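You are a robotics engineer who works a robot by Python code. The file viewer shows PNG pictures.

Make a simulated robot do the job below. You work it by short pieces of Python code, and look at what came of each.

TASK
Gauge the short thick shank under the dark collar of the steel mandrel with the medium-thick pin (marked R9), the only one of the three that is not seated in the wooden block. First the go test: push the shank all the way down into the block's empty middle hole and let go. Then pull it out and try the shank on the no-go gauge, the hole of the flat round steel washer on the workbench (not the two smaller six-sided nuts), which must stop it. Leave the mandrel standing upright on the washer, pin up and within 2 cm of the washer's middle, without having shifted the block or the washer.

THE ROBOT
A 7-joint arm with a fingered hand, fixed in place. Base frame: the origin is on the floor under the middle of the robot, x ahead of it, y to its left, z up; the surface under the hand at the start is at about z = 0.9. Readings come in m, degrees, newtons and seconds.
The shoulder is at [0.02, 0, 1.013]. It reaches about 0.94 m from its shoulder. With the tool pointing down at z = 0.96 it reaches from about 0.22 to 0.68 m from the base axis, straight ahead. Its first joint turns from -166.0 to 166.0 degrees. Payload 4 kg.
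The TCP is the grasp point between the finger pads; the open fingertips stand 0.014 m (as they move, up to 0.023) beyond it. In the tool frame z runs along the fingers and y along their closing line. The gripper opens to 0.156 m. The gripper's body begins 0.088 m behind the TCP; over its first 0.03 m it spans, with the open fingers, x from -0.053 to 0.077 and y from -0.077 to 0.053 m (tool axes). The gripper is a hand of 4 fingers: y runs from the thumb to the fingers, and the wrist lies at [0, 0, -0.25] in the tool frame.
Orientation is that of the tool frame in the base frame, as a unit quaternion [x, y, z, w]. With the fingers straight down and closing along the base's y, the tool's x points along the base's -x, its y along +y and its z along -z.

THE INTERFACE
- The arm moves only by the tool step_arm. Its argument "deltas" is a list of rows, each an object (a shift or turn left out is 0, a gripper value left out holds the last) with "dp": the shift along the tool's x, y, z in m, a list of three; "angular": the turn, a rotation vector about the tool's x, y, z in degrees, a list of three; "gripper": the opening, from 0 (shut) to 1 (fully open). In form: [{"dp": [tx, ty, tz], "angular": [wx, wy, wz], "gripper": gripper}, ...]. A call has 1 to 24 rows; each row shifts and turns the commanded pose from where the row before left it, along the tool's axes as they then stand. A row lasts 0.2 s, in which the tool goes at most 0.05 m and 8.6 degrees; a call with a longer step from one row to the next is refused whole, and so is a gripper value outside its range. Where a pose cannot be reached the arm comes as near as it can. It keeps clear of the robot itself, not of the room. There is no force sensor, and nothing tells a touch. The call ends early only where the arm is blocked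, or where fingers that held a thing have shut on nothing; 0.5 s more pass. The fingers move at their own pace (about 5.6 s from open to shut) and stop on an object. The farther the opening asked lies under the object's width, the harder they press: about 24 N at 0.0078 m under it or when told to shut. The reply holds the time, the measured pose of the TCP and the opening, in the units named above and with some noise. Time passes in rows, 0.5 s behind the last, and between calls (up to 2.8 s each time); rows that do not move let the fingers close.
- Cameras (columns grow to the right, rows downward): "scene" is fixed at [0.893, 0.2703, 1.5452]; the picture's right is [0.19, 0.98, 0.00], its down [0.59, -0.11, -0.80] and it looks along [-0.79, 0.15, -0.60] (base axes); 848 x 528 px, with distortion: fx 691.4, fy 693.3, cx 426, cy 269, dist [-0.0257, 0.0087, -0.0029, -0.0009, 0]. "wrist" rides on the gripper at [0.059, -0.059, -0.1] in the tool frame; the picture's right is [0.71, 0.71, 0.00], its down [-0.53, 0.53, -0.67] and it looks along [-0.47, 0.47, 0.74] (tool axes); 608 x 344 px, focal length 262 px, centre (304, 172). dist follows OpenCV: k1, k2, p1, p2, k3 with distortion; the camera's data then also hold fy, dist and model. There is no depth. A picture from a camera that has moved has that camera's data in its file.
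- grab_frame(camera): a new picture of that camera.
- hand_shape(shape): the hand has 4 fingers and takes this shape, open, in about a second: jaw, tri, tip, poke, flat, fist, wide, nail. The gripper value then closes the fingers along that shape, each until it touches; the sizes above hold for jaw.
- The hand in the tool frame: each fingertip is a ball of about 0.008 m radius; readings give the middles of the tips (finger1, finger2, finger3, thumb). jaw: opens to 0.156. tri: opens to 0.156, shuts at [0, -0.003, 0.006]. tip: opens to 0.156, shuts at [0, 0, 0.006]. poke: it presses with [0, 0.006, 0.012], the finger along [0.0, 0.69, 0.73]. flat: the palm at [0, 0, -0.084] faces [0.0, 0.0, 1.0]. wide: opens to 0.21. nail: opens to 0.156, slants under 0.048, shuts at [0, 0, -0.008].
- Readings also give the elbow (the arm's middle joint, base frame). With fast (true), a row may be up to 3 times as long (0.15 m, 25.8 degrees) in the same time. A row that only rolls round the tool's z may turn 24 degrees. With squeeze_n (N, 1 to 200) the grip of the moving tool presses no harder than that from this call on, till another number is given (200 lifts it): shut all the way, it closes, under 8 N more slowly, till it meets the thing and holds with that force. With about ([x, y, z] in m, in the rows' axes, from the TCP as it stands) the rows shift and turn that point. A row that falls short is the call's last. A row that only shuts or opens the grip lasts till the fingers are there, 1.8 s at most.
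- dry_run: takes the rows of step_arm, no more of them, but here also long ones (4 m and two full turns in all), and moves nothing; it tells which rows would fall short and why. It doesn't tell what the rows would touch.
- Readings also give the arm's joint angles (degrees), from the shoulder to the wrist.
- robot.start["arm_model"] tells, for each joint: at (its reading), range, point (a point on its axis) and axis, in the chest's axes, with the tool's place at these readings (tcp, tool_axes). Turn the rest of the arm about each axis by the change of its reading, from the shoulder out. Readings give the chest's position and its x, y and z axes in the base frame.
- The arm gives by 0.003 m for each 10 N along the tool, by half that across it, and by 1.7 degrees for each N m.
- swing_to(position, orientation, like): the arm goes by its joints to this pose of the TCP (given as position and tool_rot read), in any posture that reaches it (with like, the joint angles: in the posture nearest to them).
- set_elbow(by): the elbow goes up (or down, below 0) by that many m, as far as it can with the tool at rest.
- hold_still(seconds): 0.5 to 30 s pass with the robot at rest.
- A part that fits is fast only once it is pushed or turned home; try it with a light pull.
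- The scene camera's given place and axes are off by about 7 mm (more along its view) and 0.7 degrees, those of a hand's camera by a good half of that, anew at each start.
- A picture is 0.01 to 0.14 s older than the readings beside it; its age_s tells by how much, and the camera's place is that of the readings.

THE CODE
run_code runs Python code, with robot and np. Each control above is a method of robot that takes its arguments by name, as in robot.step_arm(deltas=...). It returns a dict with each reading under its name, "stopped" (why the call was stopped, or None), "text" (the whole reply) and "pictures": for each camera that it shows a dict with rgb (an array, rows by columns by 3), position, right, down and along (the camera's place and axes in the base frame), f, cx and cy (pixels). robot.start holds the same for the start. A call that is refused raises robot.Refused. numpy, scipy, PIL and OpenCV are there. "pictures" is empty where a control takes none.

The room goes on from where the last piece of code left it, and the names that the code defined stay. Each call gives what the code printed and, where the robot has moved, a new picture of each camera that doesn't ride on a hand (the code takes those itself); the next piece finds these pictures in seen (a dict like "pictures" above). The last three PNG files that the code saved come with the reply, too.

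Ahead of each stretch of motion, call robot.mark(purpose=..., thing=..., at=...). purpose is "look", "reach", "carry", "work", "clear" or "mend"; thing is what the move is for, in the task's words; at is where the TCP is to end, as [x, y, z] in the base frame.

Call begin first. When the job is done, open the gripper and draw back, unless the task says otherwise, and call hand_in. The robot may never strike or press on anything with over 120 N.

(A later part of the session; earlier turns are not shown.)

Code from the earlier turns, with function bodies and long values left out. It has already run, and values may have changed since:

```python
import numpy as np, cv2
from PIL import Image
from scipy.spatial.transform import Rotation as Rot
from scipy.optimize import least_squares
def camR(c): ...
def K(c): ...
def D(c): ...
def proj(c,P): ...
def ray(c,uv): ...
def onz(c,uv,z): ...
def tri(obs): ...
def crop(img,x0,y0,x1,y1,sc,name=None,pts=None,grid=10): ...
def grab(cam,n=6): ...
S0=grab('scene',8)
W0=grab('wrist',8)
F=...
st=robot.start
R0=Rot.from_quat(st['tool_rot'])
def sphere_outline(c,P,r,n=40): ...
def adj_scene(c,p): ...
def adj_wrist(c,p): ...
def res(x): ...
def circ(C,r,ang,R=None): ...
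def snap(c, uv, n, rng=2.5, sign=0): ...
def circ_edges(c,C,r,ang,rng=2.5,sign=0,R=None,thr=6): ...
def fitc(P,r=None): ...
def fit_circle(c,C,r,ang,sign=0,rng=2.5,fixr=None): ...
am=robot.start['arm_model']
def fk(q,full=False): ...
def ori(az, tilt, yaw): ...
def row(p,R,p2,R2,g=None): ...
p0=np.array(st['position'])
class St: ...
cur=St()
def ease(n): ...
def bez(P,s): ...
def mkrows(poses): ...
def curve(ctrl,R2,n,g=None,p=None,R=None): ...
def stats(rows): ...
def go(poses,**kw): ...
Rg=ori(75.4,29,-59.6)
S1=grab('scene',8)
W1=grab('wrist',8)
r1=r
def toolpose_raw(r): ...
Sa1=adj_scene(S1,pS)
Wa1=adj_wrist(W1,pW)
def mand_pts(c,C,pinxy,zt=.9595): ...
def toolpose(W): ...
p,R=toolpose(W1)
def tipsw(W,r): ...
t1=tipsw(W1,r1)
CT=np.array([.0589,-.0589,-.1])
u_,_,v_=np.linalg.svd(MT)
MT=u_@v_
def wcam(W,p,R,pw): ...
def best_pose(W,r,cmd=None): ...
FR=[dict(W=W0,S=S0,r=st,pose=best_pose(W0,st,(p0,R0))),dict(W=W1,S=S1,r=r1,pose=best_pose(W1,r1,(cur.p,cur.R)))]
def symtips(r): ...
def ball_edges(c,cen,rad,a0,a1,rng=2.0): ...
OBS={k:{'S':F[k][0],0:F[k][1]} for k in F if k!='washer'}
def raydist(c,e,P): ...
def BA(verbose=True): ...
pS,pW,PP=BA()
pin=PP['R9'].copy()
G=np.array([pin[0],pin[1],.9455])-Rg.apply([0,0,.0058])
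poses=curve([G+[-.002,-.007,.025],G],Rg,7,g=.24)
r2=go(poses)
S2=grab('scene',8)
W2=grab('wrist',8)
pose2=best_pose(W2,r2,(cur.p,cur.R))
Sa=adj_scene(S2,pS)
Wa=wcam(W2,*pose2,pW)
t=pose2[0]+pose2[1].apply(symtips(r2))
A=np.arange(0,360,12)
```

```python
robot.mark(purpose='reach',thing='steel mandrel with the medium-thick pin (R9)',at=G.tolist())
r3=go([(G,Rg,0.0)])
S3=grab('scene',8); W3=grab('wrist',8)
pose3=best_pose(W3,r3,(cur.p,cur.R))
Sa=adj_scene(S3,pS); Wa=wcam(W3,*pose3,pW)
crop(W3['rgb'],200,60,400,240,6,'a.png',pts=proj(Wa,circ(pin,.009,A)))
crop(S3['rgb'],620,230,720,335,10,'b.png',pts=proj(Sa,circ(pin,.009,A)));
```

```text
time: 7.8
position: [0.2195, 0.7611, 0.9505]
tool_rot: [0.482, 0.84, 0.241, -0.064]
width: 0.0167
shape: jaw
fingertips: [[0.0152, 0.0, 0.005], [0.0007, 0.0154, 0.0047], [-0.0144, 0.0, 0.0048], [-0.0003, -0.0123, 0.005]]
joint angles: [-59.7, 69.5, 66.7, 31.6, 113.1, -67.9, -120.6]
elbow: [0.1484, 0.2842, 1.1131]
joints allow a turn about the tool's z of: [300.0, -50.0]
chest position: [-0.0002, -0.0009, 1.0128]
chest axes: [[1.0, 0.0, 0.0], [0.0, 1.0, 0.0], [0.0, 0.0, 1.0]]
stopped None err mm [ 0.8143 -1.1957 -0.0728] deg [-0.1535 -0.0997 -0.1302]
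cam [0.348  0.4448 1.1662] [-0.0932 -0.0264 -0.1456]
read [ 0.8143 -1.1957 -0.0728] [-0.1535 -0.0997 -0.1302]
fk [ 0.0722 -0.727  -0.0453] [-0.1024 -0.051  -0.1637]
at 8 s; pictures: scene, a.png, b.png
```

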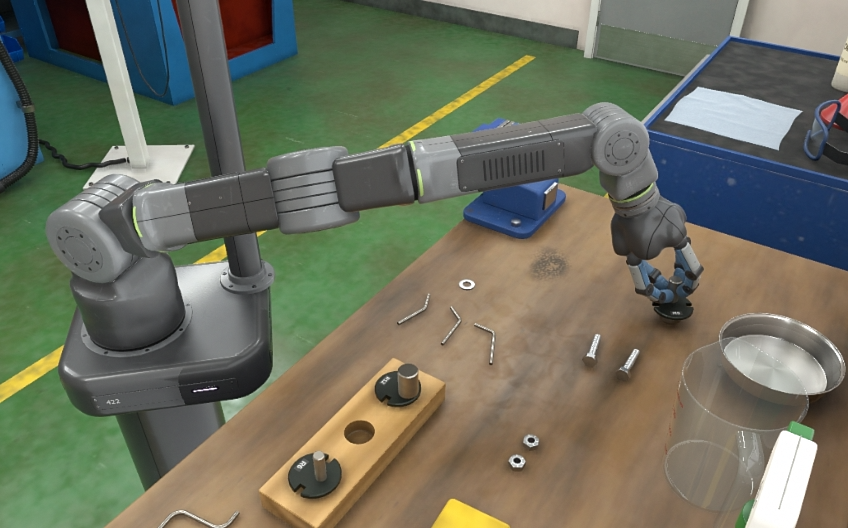

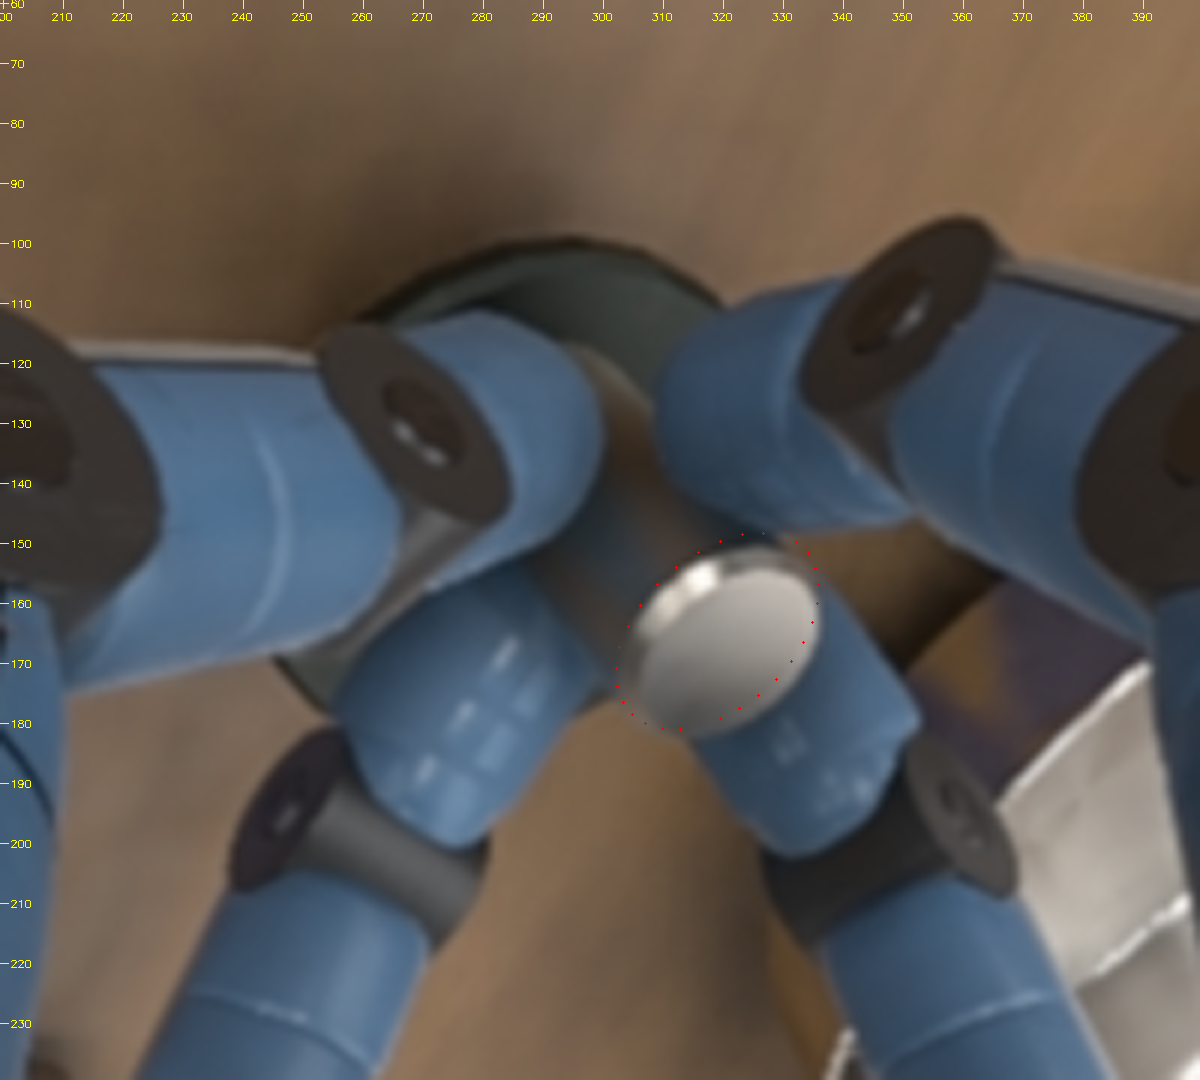

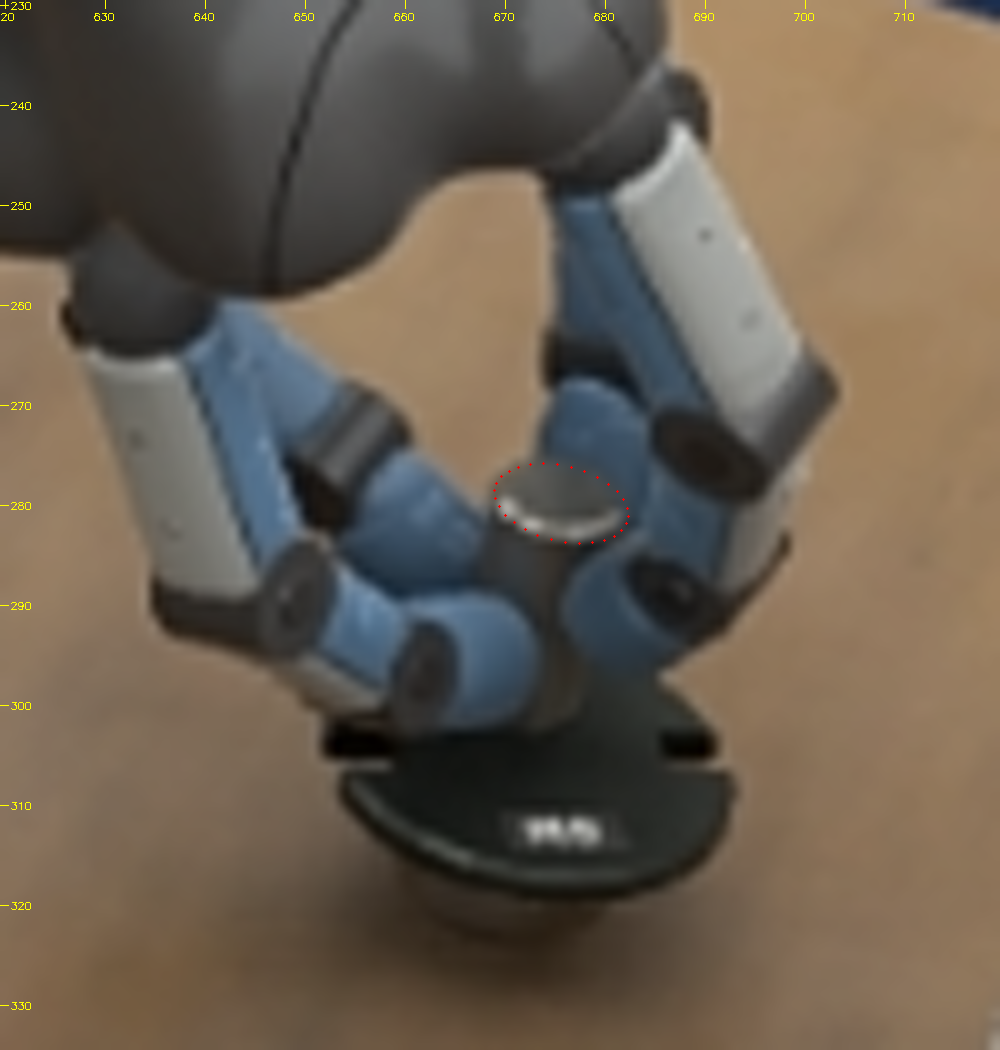

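```python
L=G+[0,-.008,.03]
poses=curve([G+[0,-.001,.02],L],Rg,5)
print(robot.dry_run(deltas=mkrows(poses))['text'])
robot.mark(purpose='carry',thing='steel mandrel (R9) to the empty middle hole of the wooden block',at=[.364,.31,.96])
r4=go(poses)
S4=grab('scene',8); W4=grab('wrist',8)
pose4=best_pose(W4,r4,(cur.p,cur.R))
Sa=adj_scene(S4,pS); Wa=wcam(W4,cur.p,cur.R,pW)
crop(W4['rgb'],200,60,400,240,6,'a.png',pts=proj(Wa,circ(pin+L-G,.009,A)))
crop(S4['rgb'],620,215,720,320,10,'b.png',pts=proj(Sa,circ(pin+L-G,.009,A)));
```

```text
every row is in reach
fingertips at the last pose, as now bent (base frame): [[0.212, 0.768, 0.981], [0.233, 0.763, 0.982], [0.227, 0.745, 0.972], [0.209, 0.751, 0.972]]
time: 9.3
position: [0.2187, 0.7541, 0.9792]
tool_rot: [0.482, 0.84, 0.241, -0.064]
width: 0.0157
shape: jaw
fingertips: [[0.0138, 0.0002, 0.0053], [-0.0004, 0.0148, 0.0052], [-0.0144, 0.0, 0.0048], [-0.0003, -0.0123, 0.005]]
joint angles: [-59.3, 67.1, 67.7, 31.5, 113.6, -70.4, -121.1]
elbow: [0.1475, 0.2808, 1.123]
joints allow a turn about the tool's z of: [300.0, -50.0]
chest position: [-0.0002, -0.0008, 1.0128]
chest axes: [[1.0, 0.0, 0.0], [0.0, 1.0, -0.0001], [0.0, 0.0001, 1.0]]
stopped None err mm [ 0.0143 -0.1957 -1.3728] deg [-0.1535 -0.0997 -0.1302]
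cam [-0.0288  0.5752  0.1229] [-0.0702  0.0066 -0.0868]
read [ 0.0143 -0.1957 -1.3728] [-0.1535 -0.0997 -0.1302]
fk [-0.2894 -0.2736  0.0343] [-0.0423 -0.0981 -0.0785]
at 9 s; pictures: scene, a.png, b.png
```

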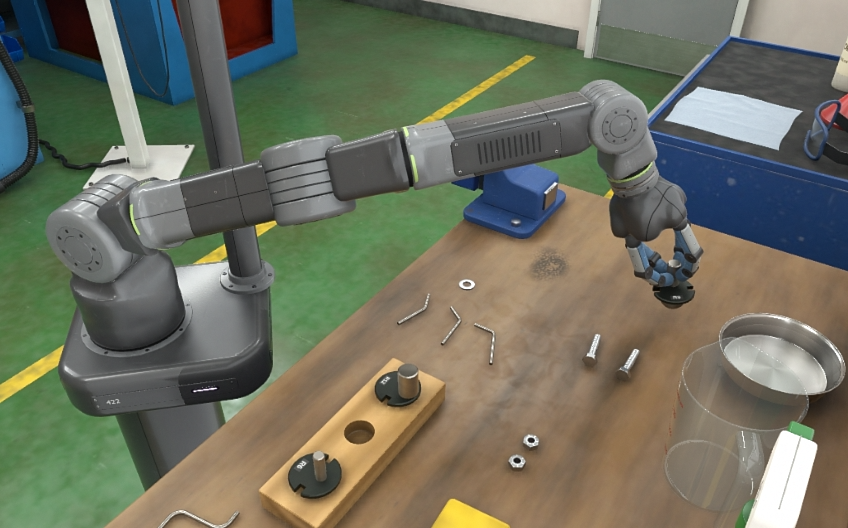

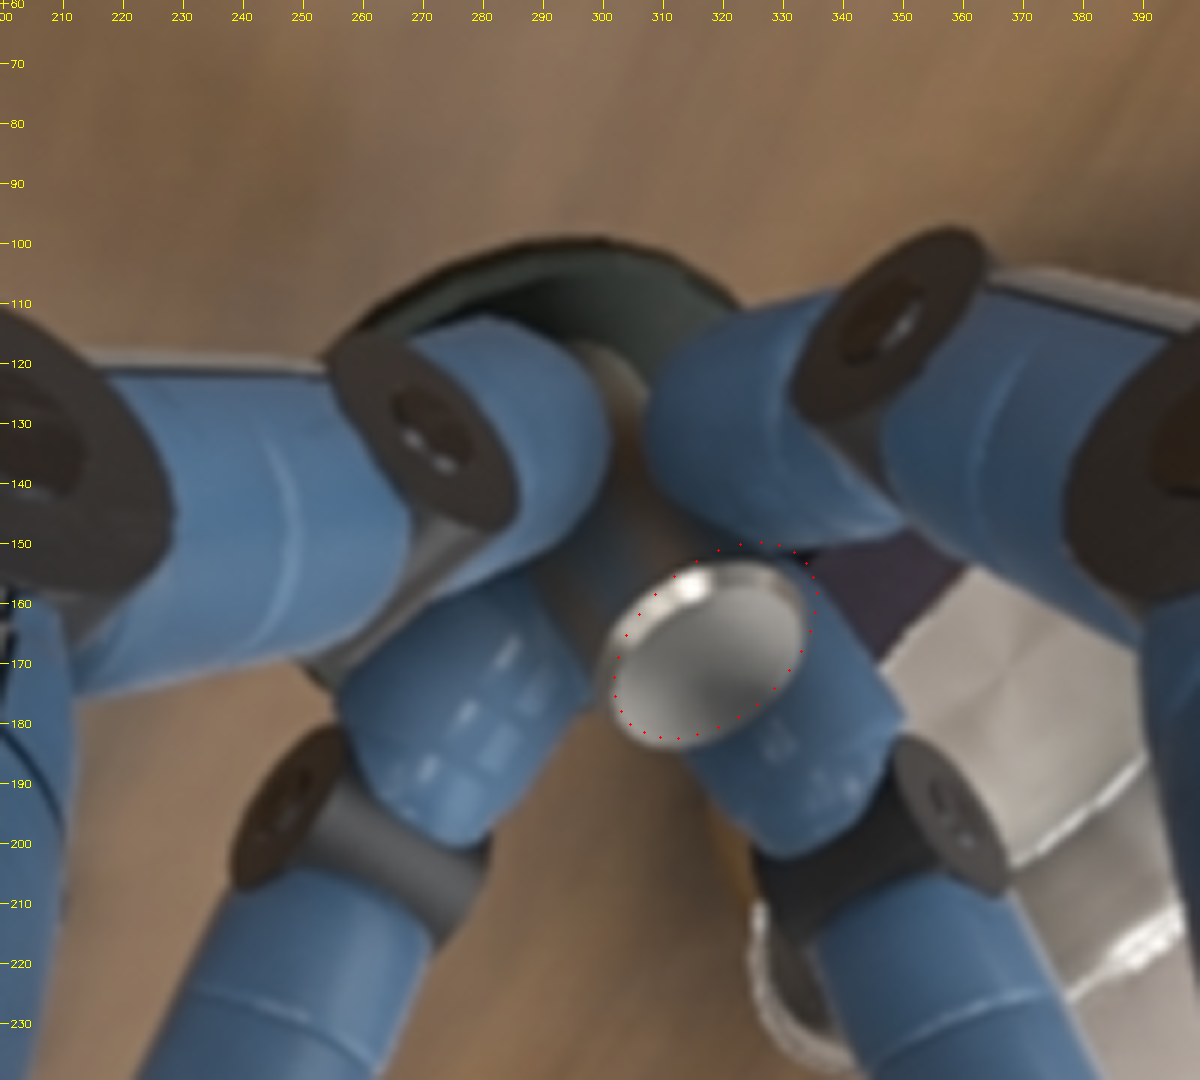

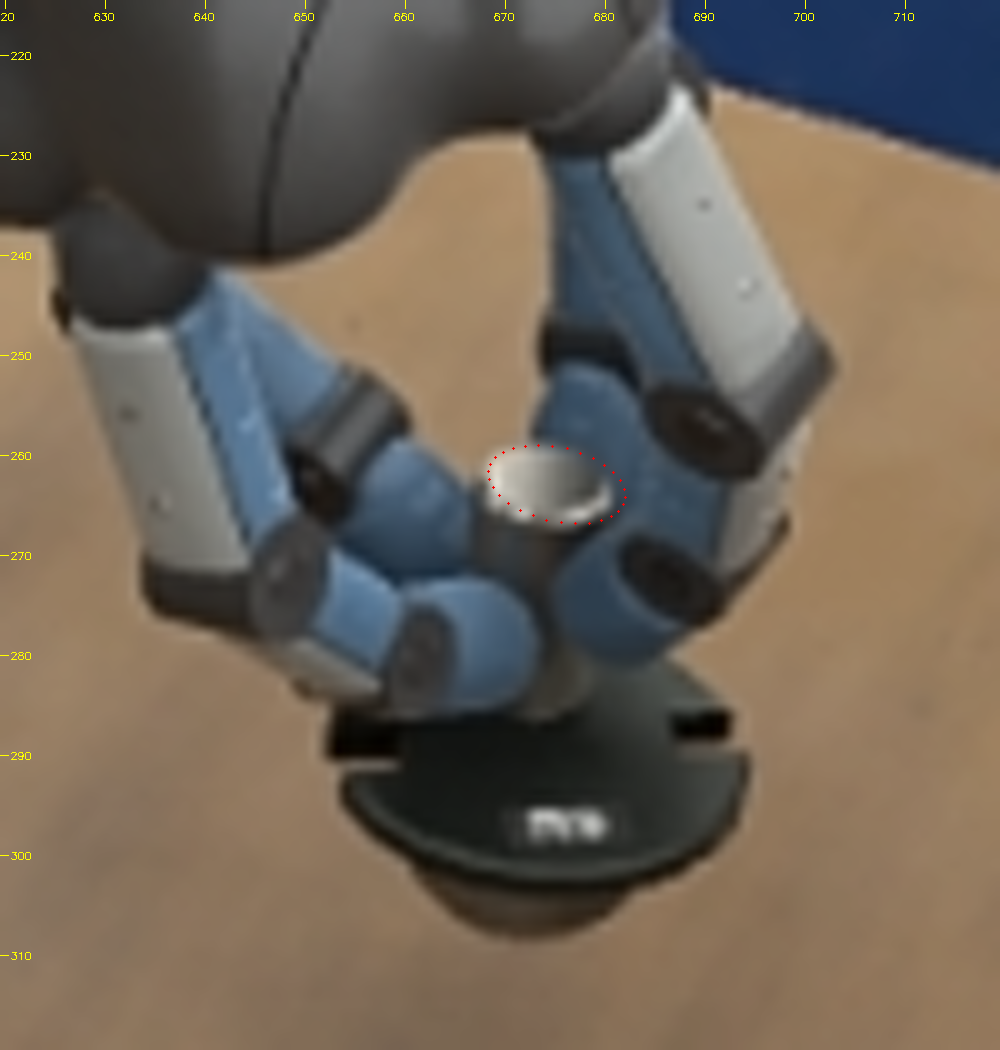

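```python
Wt=wcam(W4,np.zeros(3),Rot.identity(),pW)
def onplane(c,uv,n,d0):
    d=ray(c,uv); t=(d0-c['position']@n)/(d@n); return c['position']+d*t[:,None]
print(onplane(Wt,[(347,113),(408,132),(379.5,89.5),(446,110)],np.array([0,1.,0]),-.0095))
def finger_caps(pose,tips):
    caps=[]
    for t,u in zip(np.array(tips),np.array([[1,0,0],[0,1,0],[-1,0,0],[0,-1,0.]])):
        d=t@u; z=np.array([0,0,1.])
        a=t+u*.0155-z*.0135; b=a+u*(.0185-(d-.014)*.15)-z*.0235; k=u*.036-z*.098
        caps+=[(t,a,.0102),(a,a,.0135),(a,b,.0115),(b,b,.016),(b,k,.013)]
    caps.append((np.array([0,0,-.13]),np.array([0,0,-.2]),.058))
    return [(pose[0]+pose[1].apply(a),pose[0]+pose[1].apply(b),r) for a,b,r in caps]
def occl_caps(c,P,caps,margin=1.5,behind=False):
    o=c['position']; d=P-o; Lp=np.linalg.norm(d,axis=1); d=d/Lp[:,None]; bad=np.zeros(len(P),bool)
    for a,b,r in caps:
        for s in np.linspace(0,1,8):
            v=a+(b-a)*s-o; t=d@v; dist=np.linalg.norm(np.cross(d,v),axis=1)
            bad|=(dist<r+margin*t/c['f'])&((t<Lp)|behind)
    return bad
GM=dict(rc=.028,tc=.003,e=.011,hp=.038,rs=.015,hs=.017,wn=.004,rn=.019,rp=.009)
def inside(g,X,m=0):
    r=np.hypot(X[...,0],X[...,1]); z=X[...,2]
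    col=(r<g['rc']+m)&(z<m)&(z>-g['tc']-m)&~((abs(X[...,0])<g['wn']-m)&(abs(X[...,1])>g['rn']+m))
    rp=np.hypot(X[...,0]-g['e'],X[...,1]); pn=(rp<g['rp']+m)&(z>=0)&(z<g['hp']+m)&(rp+z<g['rp']+g['hp']-.001+m)
    sh=(r<g['rs']+m)&(z<=-g['tc'])&(z>-g['tc']-g['hs']-m)
    return col*1+pn*2+sh*4
def hit(g,c,uv,pose):
    d=pose[1].inv().apply(ray(c,uv)); o=pose[1].inv().apply(c['position']-pose[0]); t=np.linalg.norm(o)+np.arange(-.05,.05,.0002)
    X=o+d[:,None,:]*t[None,:,None]; I=inside(g,X); f=(I>0).argmax(1); return I[np.arange(len(d)),f]
def contour(g,oc):
    # local contour samples: points, tangents, outward hint, part ; oc = camera in local frame (fixed for a round)
    P=[];T=[];N=[];K_=[]
    ac=np.arctan2(oc[1],oc[0])
    for a in np.radians(np.arange(0,360,4)):
        u=np.array([np.cos(a),np.sin(a),0]); t=np.array([-u[1],u[0],0])
        if abs(u[0])*.028>.0062:
            near=u@(oc-u*.028)>0; P.append(u*g['rc']-[0,0,g['tc']*near]);T.append(t);N.append(u);K_.append(1)
    for a in np.radians(np.arange(0,360,7.5)):
        u=np.array([np.cos(a),np.sin(a),0]); t=np.array([-u[1],u[0],0])
        if u@(oc-u*.015)>0: P.append(u*g['rs']-[0,0,g['tc']+g['hs']]);T.append(t);N.append(u);K_.append(4)
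    for a in np.radians(np.arange(0,360,10)):
        u=np.array([np.cos(a),np.sin(a),0]); t=np.array([-u[1],u[0],0])
        if u@(oc-[.011,0,0]-u*.009)<0: P.append(u*(g['rp']-.0005)+[g['e'],0,g['hp']-.0005]);T.append(t);N.append(u);K_.append(2)
    v=oc-[.011,0,0]; ap=np.arctan2(v[1],v[0]); da=np.arccos(.009/np.hypot(*v[:2]))
    for a in (ap+da,ap-da):
        u=np.array([np.cos(a),np.sin(a),0])
        for z in np.arange(.004,.036,.003): P.append(u*g['rp']+[g['e'],0,z]);T.append([0,0,1.]);N.append(u);K_.append(3)
    for sy in (1,-1):
        for sx in (1,-1):
            for y in (.0215,.023,.0245,.026): P.append([sx*g['wn'],sy*y,0]);T.append([0,1.,0]);N.append([-sx,0,0.]);K_.append(5 if sx*oc[0]>0 else 6)
    return np.array(P,float),np.array(T,float),np.array(N,float),np.array(K_)
def gather(g,c,pose,caps=None,rng=2.0,thr=5):
    oc=pose[1].inv().apply(c['position']-pose[0]); P,T,N,Kd=contour(g,oc); w=lambda X:pose[0]+pose[1].apply(X)
    uv=proj(c,w(P)); t=proj(c,w(P+T*1e-4))-uv; n=np.c_[t[:,1],-t[:,0]]; n/=np.linalg.norm(n,axis=1)[:,None]; n*=np.sign(((proj(c,w(P+N*1e-4))-uv)*n).sum(1))[:,None]
    hi=hit(g,c,uv-1.5*n,pose); ho=hit(g,c,uv+1.5*n,pose); want=np.array([0,1,2,2,4,1,1])[Kd]
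    ok=(hi==want)&((ho==0)|((Kd==1)&(ho==4))|((Kd==6)&(ho!=2))|((Kd==5)&(ho!=2))|(((Kd==2)|(Kd==3))&(ho==1)))
    if caps is not None: ok&=~occl_caps(c,w(P),caps)
    e=uv.copy(); s=np.zeros(len(uv))
    for kinds,sg,rg in (((1,5),1,rng),((6,),-1,min(rng,1.5)),((2,3,4),0,rng)):
        m=ok&np.isin(Kd,kinds)
        if m.any(): e[m],s[m]=snap(c,uv[m],n[m],rg,sg)
    ok&=s>thr
    return dict(c=c,oc=oc,ok=ok,e=e[ok],n=n[ok],K=Kd[ok],P=P[ok])
def eres(g,o,pose,c=None,fixed=False):
    P=o['P'] if fixed else contour(g,o['oc'])[0][o['ok']]
    return ((proj(o['c'] if c is None else c,pose[0]+pose[1].apply(P))-o['e'])*o['n']).sum(1)
def show(g,o,pose,box,sc,name):
    c=o['c']; im=crop(c['rgb'],*box,sc,None,pts=proj(c,pose[0]+pose[1].apply(contour(g,o['oc'])[0])))
    for u,v in o['e']: cv2.circle(im,(int((u-box[0]+.5)*sc),int((v-box[1]+.5)*sc)),2,(0,255,0),1)
    Image.fromarray(im).save(name)
Sa0=adj_scene(S0,pS); pose2=(G.copy(),pose2[1])
views=[(Sa0,None),(wcam(W0,*FR[0]['fit'],pW),None),(wcam(W1,*FR[1]['fit'],pW),finger_caps(FR[1]['fit'],r1['fingertips'])),(wcam(W2,*pose2,pW),finger_caps(pose2,r2['fingertips']))]
keys=['rc','tc','e','hp','rs','hs','wn']
x=np.r_[.2301,.7624,.9233,np.radians(166),[GM[k] for k in keys],np.zeros(9)]
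def un(x): return dict(GM,**dict(zip(keys,x[4:11]))),(x[:3],Rot.from_euler('z',x[3]))
def vc(x,i): 
    c=views[i][0]
    if i==0: return c
    d=dict(c); d['position']=c['position']+x[8+3*i:11+3*i]; return d
for v in views: snap(v[0],np.array([[50.,50]]),np.array([[1.,0]]))
for it in range(4):
    g,ps=un(x); obs=[gather(g,vc(x,i),ps,views[i][1],2.5 if it<2 else 1.5) for i in range(4)]
    o=least_squares(lambda x:np.concatenate([eres(un(x)[0],ob,un(x)[1],vc(x,i))/.4 for i,ob in enumerate(obs)]+[x[11:]/.0003]),x,x_scale=1e-3,loss='soft_l1'); x=o.x
g,ps=un(x); print({k:round(v*1e3,2) for k,v in g.items()},ps[0],np.degrees(x[3]),x[11:]*1e3,np.std(o.fun)*.4,[len(q['e']) for q in obs])
print(np.sqrt(np.diag(np.linalg.inv(o.jac.T@o.jac)))[:11]*1e3)
stand=ps
show(g,obs[0],ps,(640,268,705,335),14,'a.png'); show(g,obs[3],ps,(230,90,345,190),9,'b.png')
```

```text
[[ 0.0327 -0.0095 -0.0125]
 [ 0.0478 -0.0095 -0.0414]
 [ 0.0464 -0.0095 -0.014 ]
 [ 0.0575 -0.0095 -0.0425]]
{'rc': np.float64(27.38), 'tc': np.float64(4.02), 'e': np.float64(11.92), 'hp': np.float64(36.44), 'rs': np.float64(14.79), 'hs': np.float64(17.34), 'wn': np.float64(3.78), 'rn': 19.0, 'rp': 9.0} [0.2311 0.7623 0.9263] 167.1402169841879 [-0.1144  0.9955  0.3398 -0.0296  0.3244  0.1023 -0.7999 -0.8291  1.2314] 0.40788279676604344 [139, 119, 91, 69]
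[0.1807 0.1612 0.2096 3.8964 0.0762 0.2304 0.0959 0.1707 0.5388 0.7362 0.1265]
at 9 s; pictures: a.png, b.png
```

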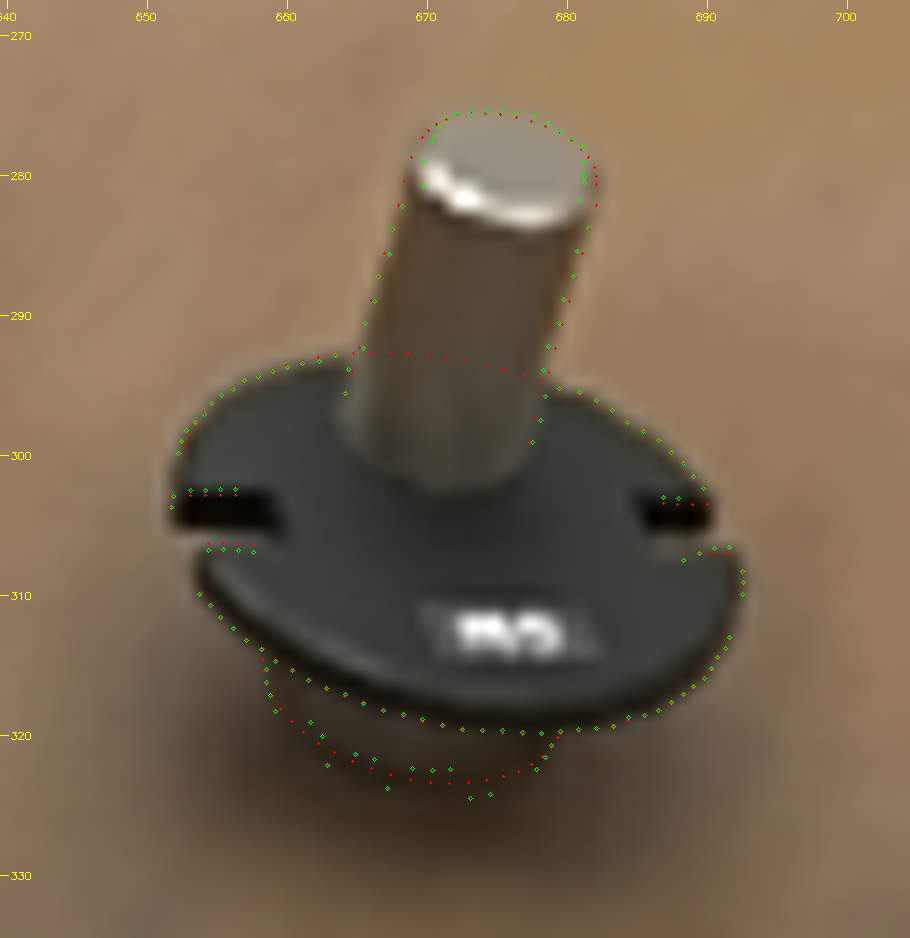

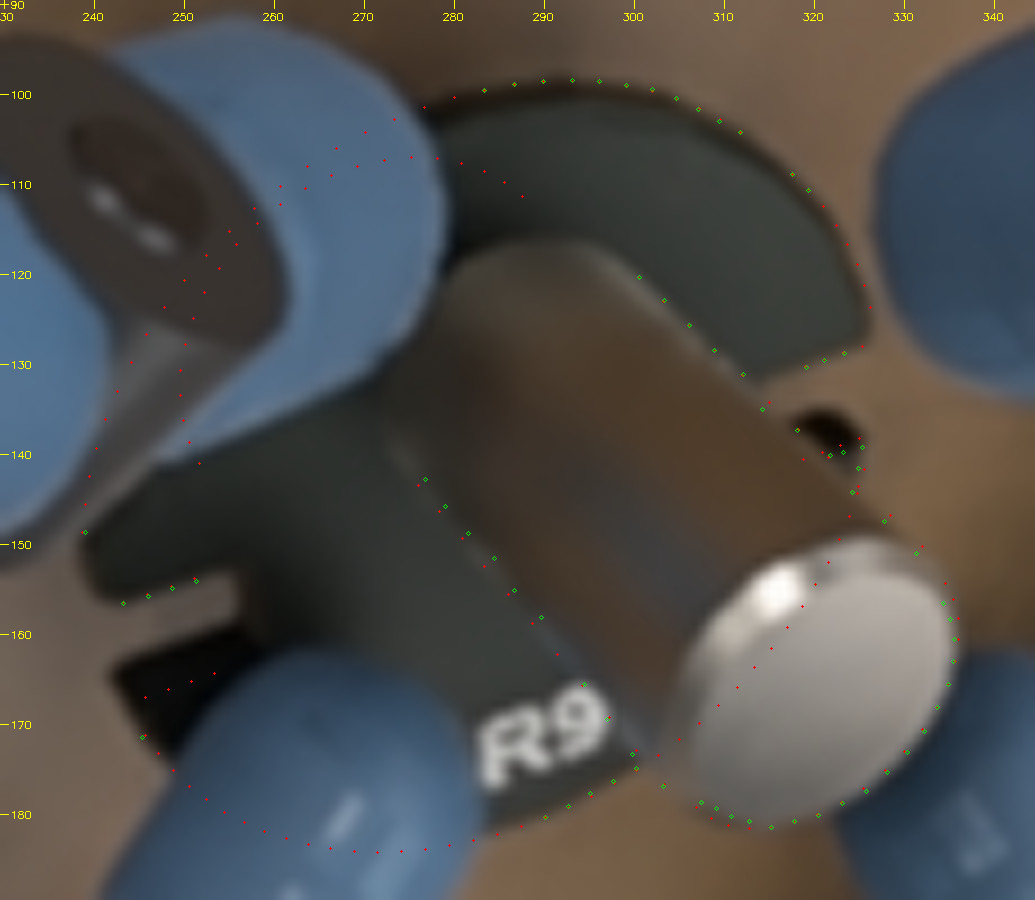

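```python
def finger_caps(pose,tips):
    caps=[]
    for t,u in zip(np.array(tips),np.array([[1,0,0],[0,1,0],[-1,0,0],[0,-1,0.]])):
        d=t@u; z=np.array([0,0,1.])
        a=t+u*.0185-z*.0185; b=t+u*(.033-(d-.014)*.2)-z*.047; k=u*.036-z*.098; m=(t+a)/2
        caps+=[(t,m,.009),(m,a,.0102),(a,a,.0125),(a,b,.011),(b,b,.015),(b,k,.013)]
    caps.append((np.array([0,0,-.13]),np.array([0,0,-.2]),.058))
    return [(pose[0]+pose[1].apply(a),pose[0]+pose[1].apply(b),r) for a,b,r in caps]
GM=dict(g)
def mul(a,b): return a[0]+a[1].apply(b[0]),a[1]*b[1]
def inv(a): return -a[1].inv().apply(a[0]),a[1].inv()
def fit_pose(cams,ps,caps,rngs=(3.5,3,2,1.5,1.5),g=None):
    g=g or GM
    for rg in rngs:
        obs=[gather(g,c,ps,caps,rg) for c in cams]
        f=lambda x:(ps[0]+x[:3],Rot.from_rotvec(x[3:6])*ps[1])
        def cam(i,x):
            if i==0: return cams[0]
            d=dict(cams[i]); d['position']=d['position']+x[6:9]; return d
        o=least_squares(lambda x:np.concatenate([eres(g,ob,f(x),cam(i,x),True)/.4 for i,ob in enumerate(obs)]+[x[6:9]/.0005]),np.zeros(9),x_scale=1e-3,loss='soft_l1'); ps=f(o.x)
    sd=np.sqrt(np.diag(np.linalg.inv(o.jac.T@o.jac))); ax=ps[1].apply([0,0,1]); ex=ps[1].apply([1,0,0])
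    print('collar',ps[0],'axis',ax,'tilt %.1f'%np.degrees(np.arccos(ax[2])),'yaw %.1f'%np.degrees(np.arctan2(ex[1],ex[0])),'foot',ps[0]-ax*(g['tc']+g['hs']),'\n  sd',sd[:3]*1e3,np.degrees(sd[3:6]),'dcam',o.x[6:]*1e3,'rms %.2f'%(np.std(o.fun)*.4),[len(q['e']) for q in obs])
    return ps,obs
T3=(G,Rg); m3,obs=fit_pose([adj_scene(S3,pS),wcam(W3,*T3,pW)],stand,finger_caps(T3,r3['fingertips']))
T4=(L,Rg); init=(stand[0]+L-G+[0,.002,0],Rot.from_rotvec(np.radians(5)*np.array([.97,-.25,0]))*stand[1])
m4,obs=fit_pose([adj_scene(S4,pS),wcam(W4,*T4,pW)],init,finger_caps(T4,r4['fingertips']))
show(GM,obs[0],m4,(640,250,705,317),14,'a.png'); show(GM,obs[1],m4,(230,90,345,190),9,'b.png')
zb=.9302
H=fit_circle(Sa0,onz(Sa0,(359,431.8),zb)[0],.0172,np.arange(0,360,6),1); print('hole',H[:3])
```

```text
collar [0.2313 0.7627 0.9264] axis [-0.0121 -0.0356  0.9993] tilt 2.2 yaw 166.9 foot [0.2316 0.7635 0.9051] 
  sd [0.3808 0.3083 0.3512] [0.401  0.3238 0.9082] dcam [-0.1884 -0.57    0.0687] rms 0.51 [91, 38]
collar [0.2319 0.7563 0.956 ] axis [-0.0193 -0.1245  0.992 ] tilt 7.2 yaw 164.9 foot [0.2323 0.7589 0.9348] 
  sd [0.4188 0.3155 0.3617] [0.4082 0.3944 0.8961] dcam [-0.3108 -0.4765  0.0486] rms 0.39 [90, 43]
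hole (array([0.3735, 0.3046, 0.9302]), np.float64(0.017151254403932347), np.float64(0.00014259955895061472))
at 9 s; pictures: a.png, b.png
```

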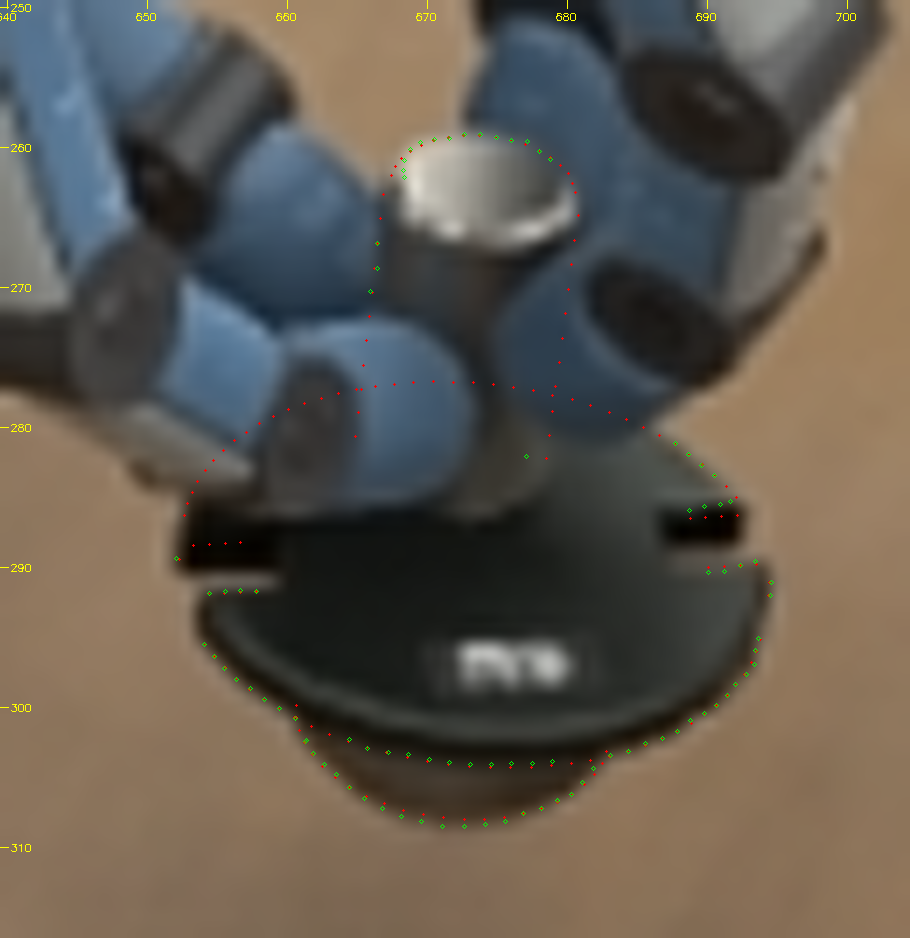

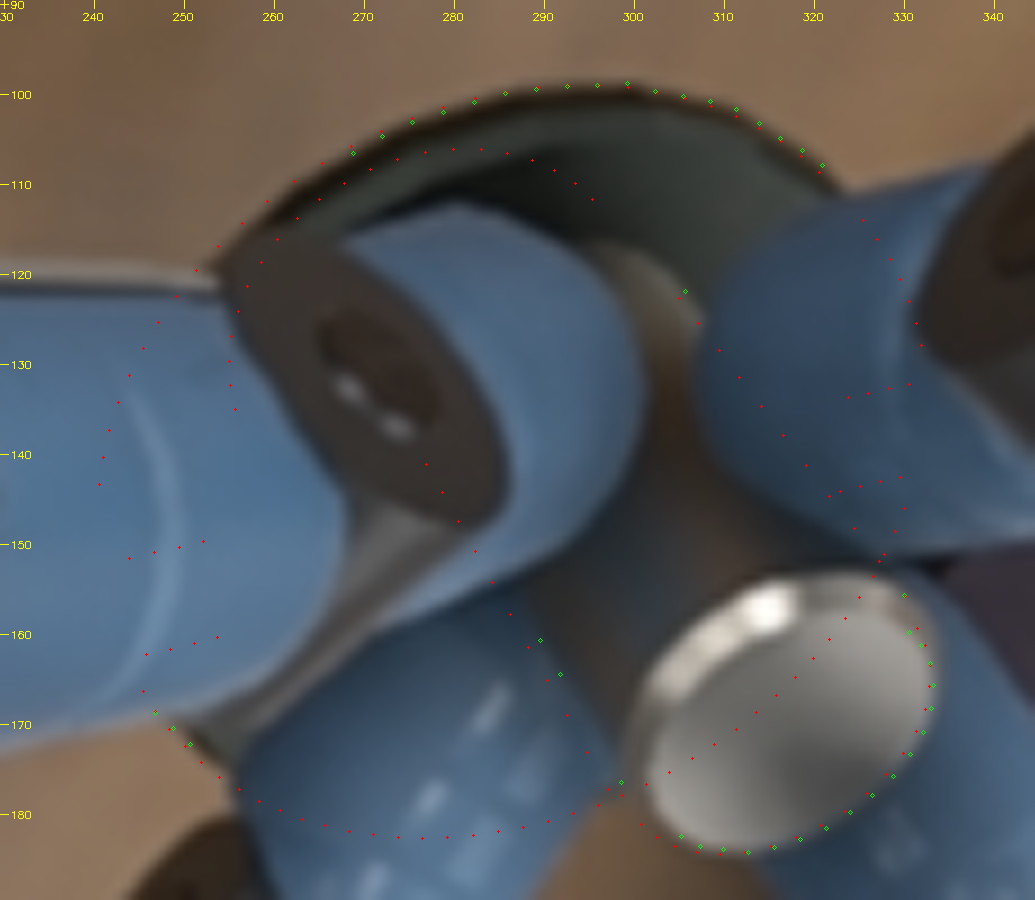

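```python
inh=mul(inv(T4),m4)
FOOT=lambda: np.array([0,0,-GM['tc']-GM['hs']])
Rh=ori(45.4,18,-89.6)
foot_t=inh[0]+inh[1].apply(FOOT())
Ph=H[0]+[0,0,.052]-Rh.apply(foot_t)
poses=curve([L+[0.005,-.06,.08],Ph+[0.0,.10,.06],Ph],Rh,20)
print(Ph,stats(mkrows(poses)),robot.dry_run(deltas=mkrows(poses))['text'])
for p,R,_ in poses[10:]:
    f=p+R.apply(foot_t); print(f,round(np.linalg.norm((f-PP['R12'])[:2]),3))
robot.mark(purpose='carry',thing='steel mandrel (R9) to the empty middle hole of the wooden block',at=Ph.tolist())
r5=go(poses)
S5=grab('scene',8); W5=grab('wrist',8)
pose5=best_pose(W5,r5,(cur.p,cur.R)); T5=(cur.p.copy(),cur.R)
Sa=adj_scene(S5,pS); Wa=wcam(W5,*T5,pW)
crop(W5['rgb'],130,0,480,230,4,'a.png',pts=proj(Wa,circ(H[0],H[1],A)))
crop(S5['rgb'],300,300,440,455,7,'b.png',pts=np.vstack([sphere_outline(Sa,q,.0083,20) for q in T5[0]+T5[1].apply(r5['fingertips'])]));
```

```text
[0.3656 0.3138 1.0287] (np.float64(0.04576985648636777), np.float64(2.4958789279015456)) every row is in reach
fingertips at the last pose, as now bent (base frame): [[0.366, 0.328, 1.027], [0.381, 0.313, 1.027], [0.367, 0.301, 1.021], [0.354, 0.314, 1.021]]
[0.322  0.5029 1.0137] 0.135
[0.3369 0.4608 1.0142] 0.093
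[0.3497 0.4222 1.0123] 0.057
[0.3596 0.3885 1.0083] 0.034
[0.3665 0.3607 1.0029] 0.035
[0.3707 0.339  0.9969] 0.048
[0.3727 0.3232 0.9912] 0.061
[0.3734 0.3126 0.9864] 0.069
[0.3735 0.3066 0.9833] 0.074
[0.3735 0.3046 0.9822] 0.076
time: 12.6
position: [0.3531, 0.3795, 1.0498]
tool_rot: [0.662, 0.729, 0.173, -0.012]
width: 0.0
shape: jaw
fingertips: [[0.0092, -0.0006, 0.0079], [0.0001, 0.0104, 0.0087], [-0.0106, 0.0008, 0.0078], [0.0, -0.0085, 0.0083]]
joint angles: [24.3, 34.5, 97.1, 100.4, 136.4, -67.5, -105.8]
elbow: [0.2013, -0.0412, 1.2833]
joints allow a turn about the tool's z of: [290.0, -80.0]
chest position: [-0.0002, -0.0009, 1.0128]
chest axes: [[1.0, 0.0, 0.0], [0.0, 1.0, 0.0], [0.0, 0.0, 1.0]]
stopped in row 15: the held thing left the tool; the commanded pose is now the measured one
stopped stopped in row 15: the held thing left the tool; the commanded pose is now the measured one err mm [-12.4636  65.7195  21.1316] deg [ 1.742  -1.0124  5.1804]
cam [-11.3157  65.6459  22.3818] [ 1.6346 -0.9314  5.095 ]
read [-12.4636  65.7195  21.1316] [ 1.742  -1.0124  5.1804]
fk [-12.3526  65.1023  21.5785] [ 1.794  -1.0584  5.0913]
at 13 s; pictures: scene, a.png, b.png
```

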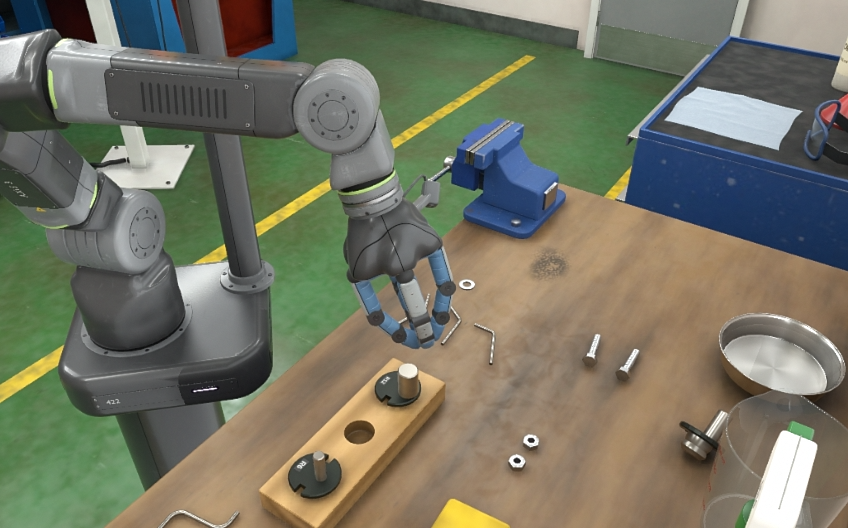

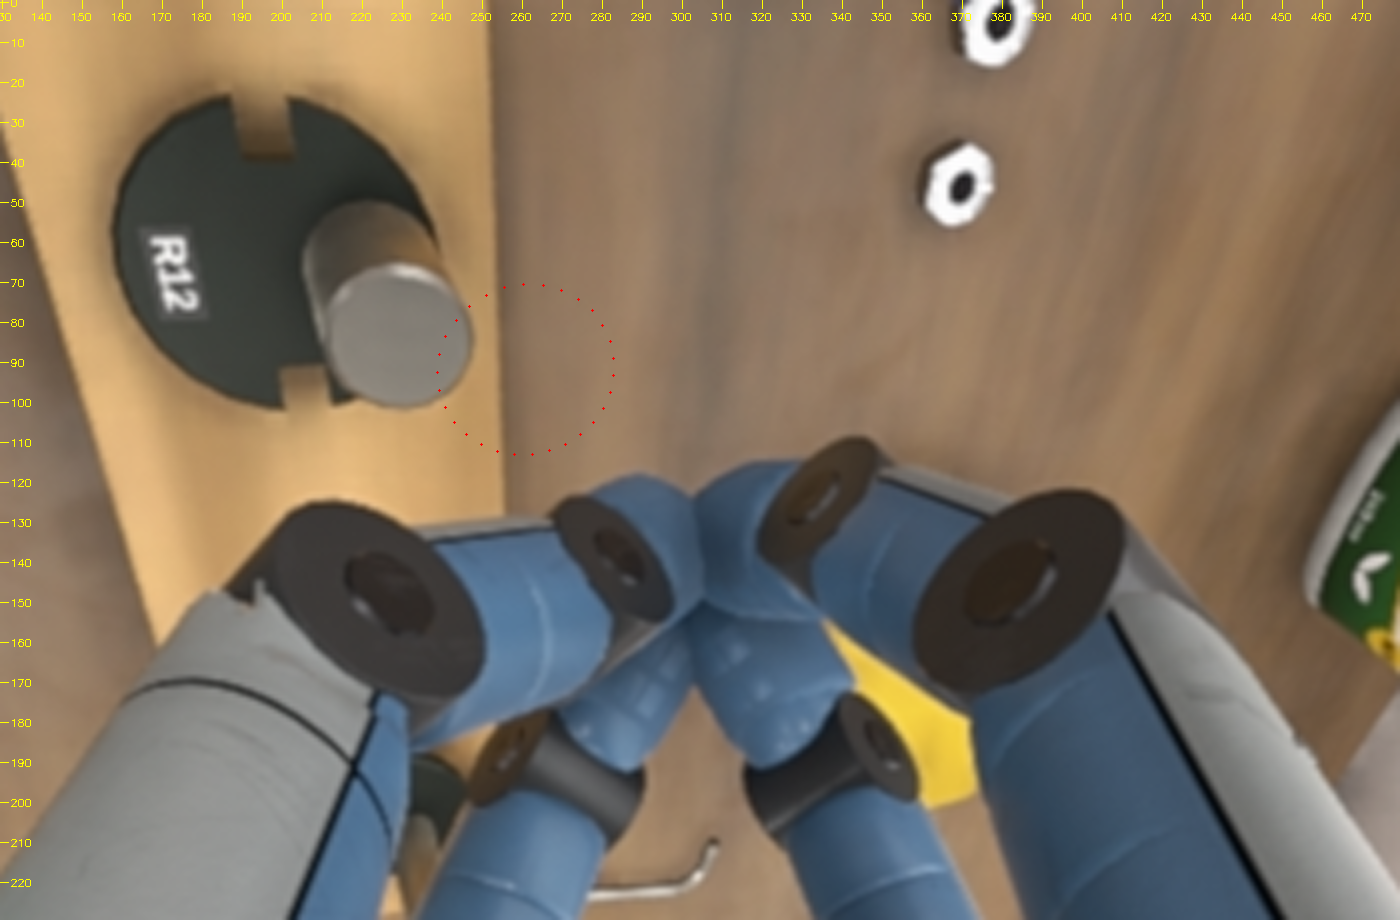

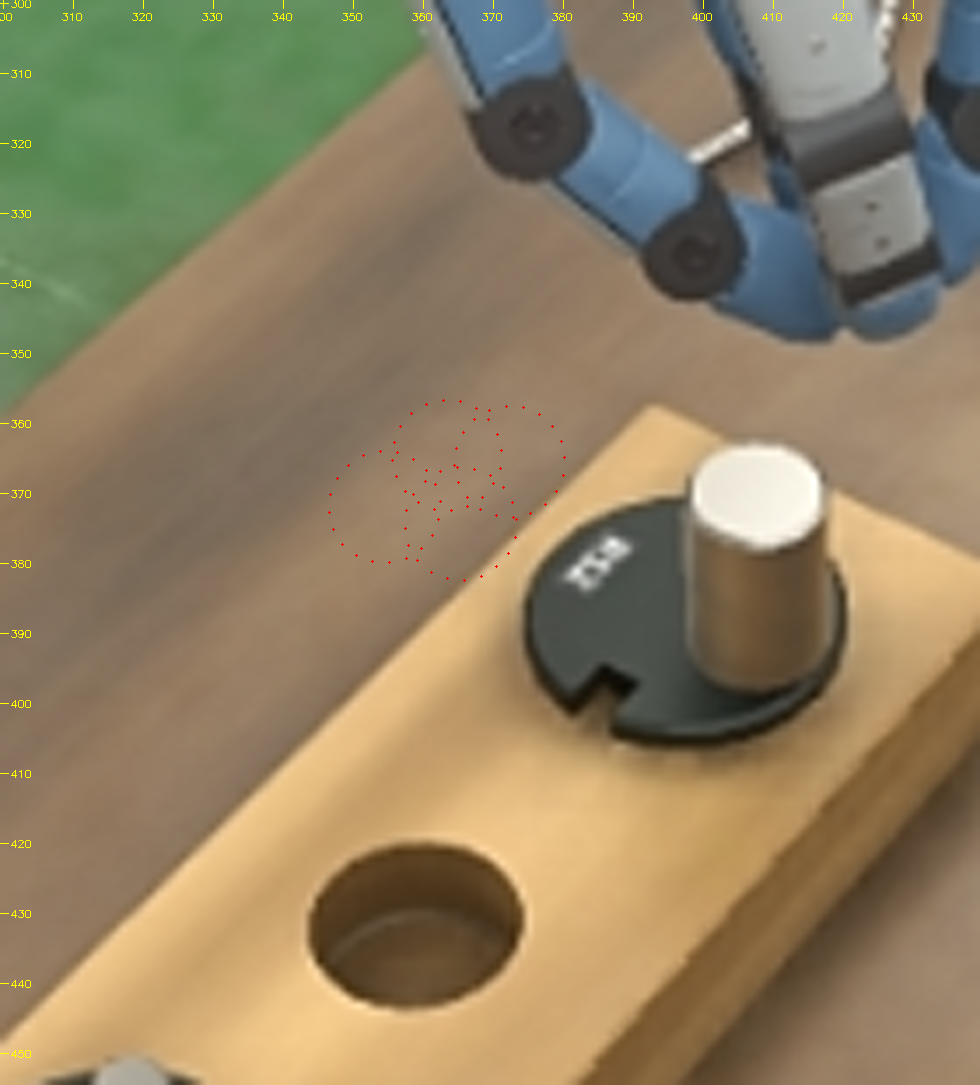

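```python
cur.p,cur.R=pose5[0].copy(),pose5[1]
S6=grab('scene',8); W6=grab('wrist',8)
print(toolpose(W6)[0],cur.p)
crop(S6['rgb'],0,0,848,528,2,'a.png',grid=50)
crop(W6['rgb'],0,0,608,344,2,'b.png',grid=50)
d=np.abs(S6['fl']-S0['fl']).max(2); Image.fromarray(np.clip(d*4,0,255).astype(np.uint8)).resize((1696,1056)).save('c.png')
```

```text
[0.3542 0.3794 1.0511] [0.3535 0.3793 1.0504]
at 13 s; pictures: a.png, b.png, c.png
```

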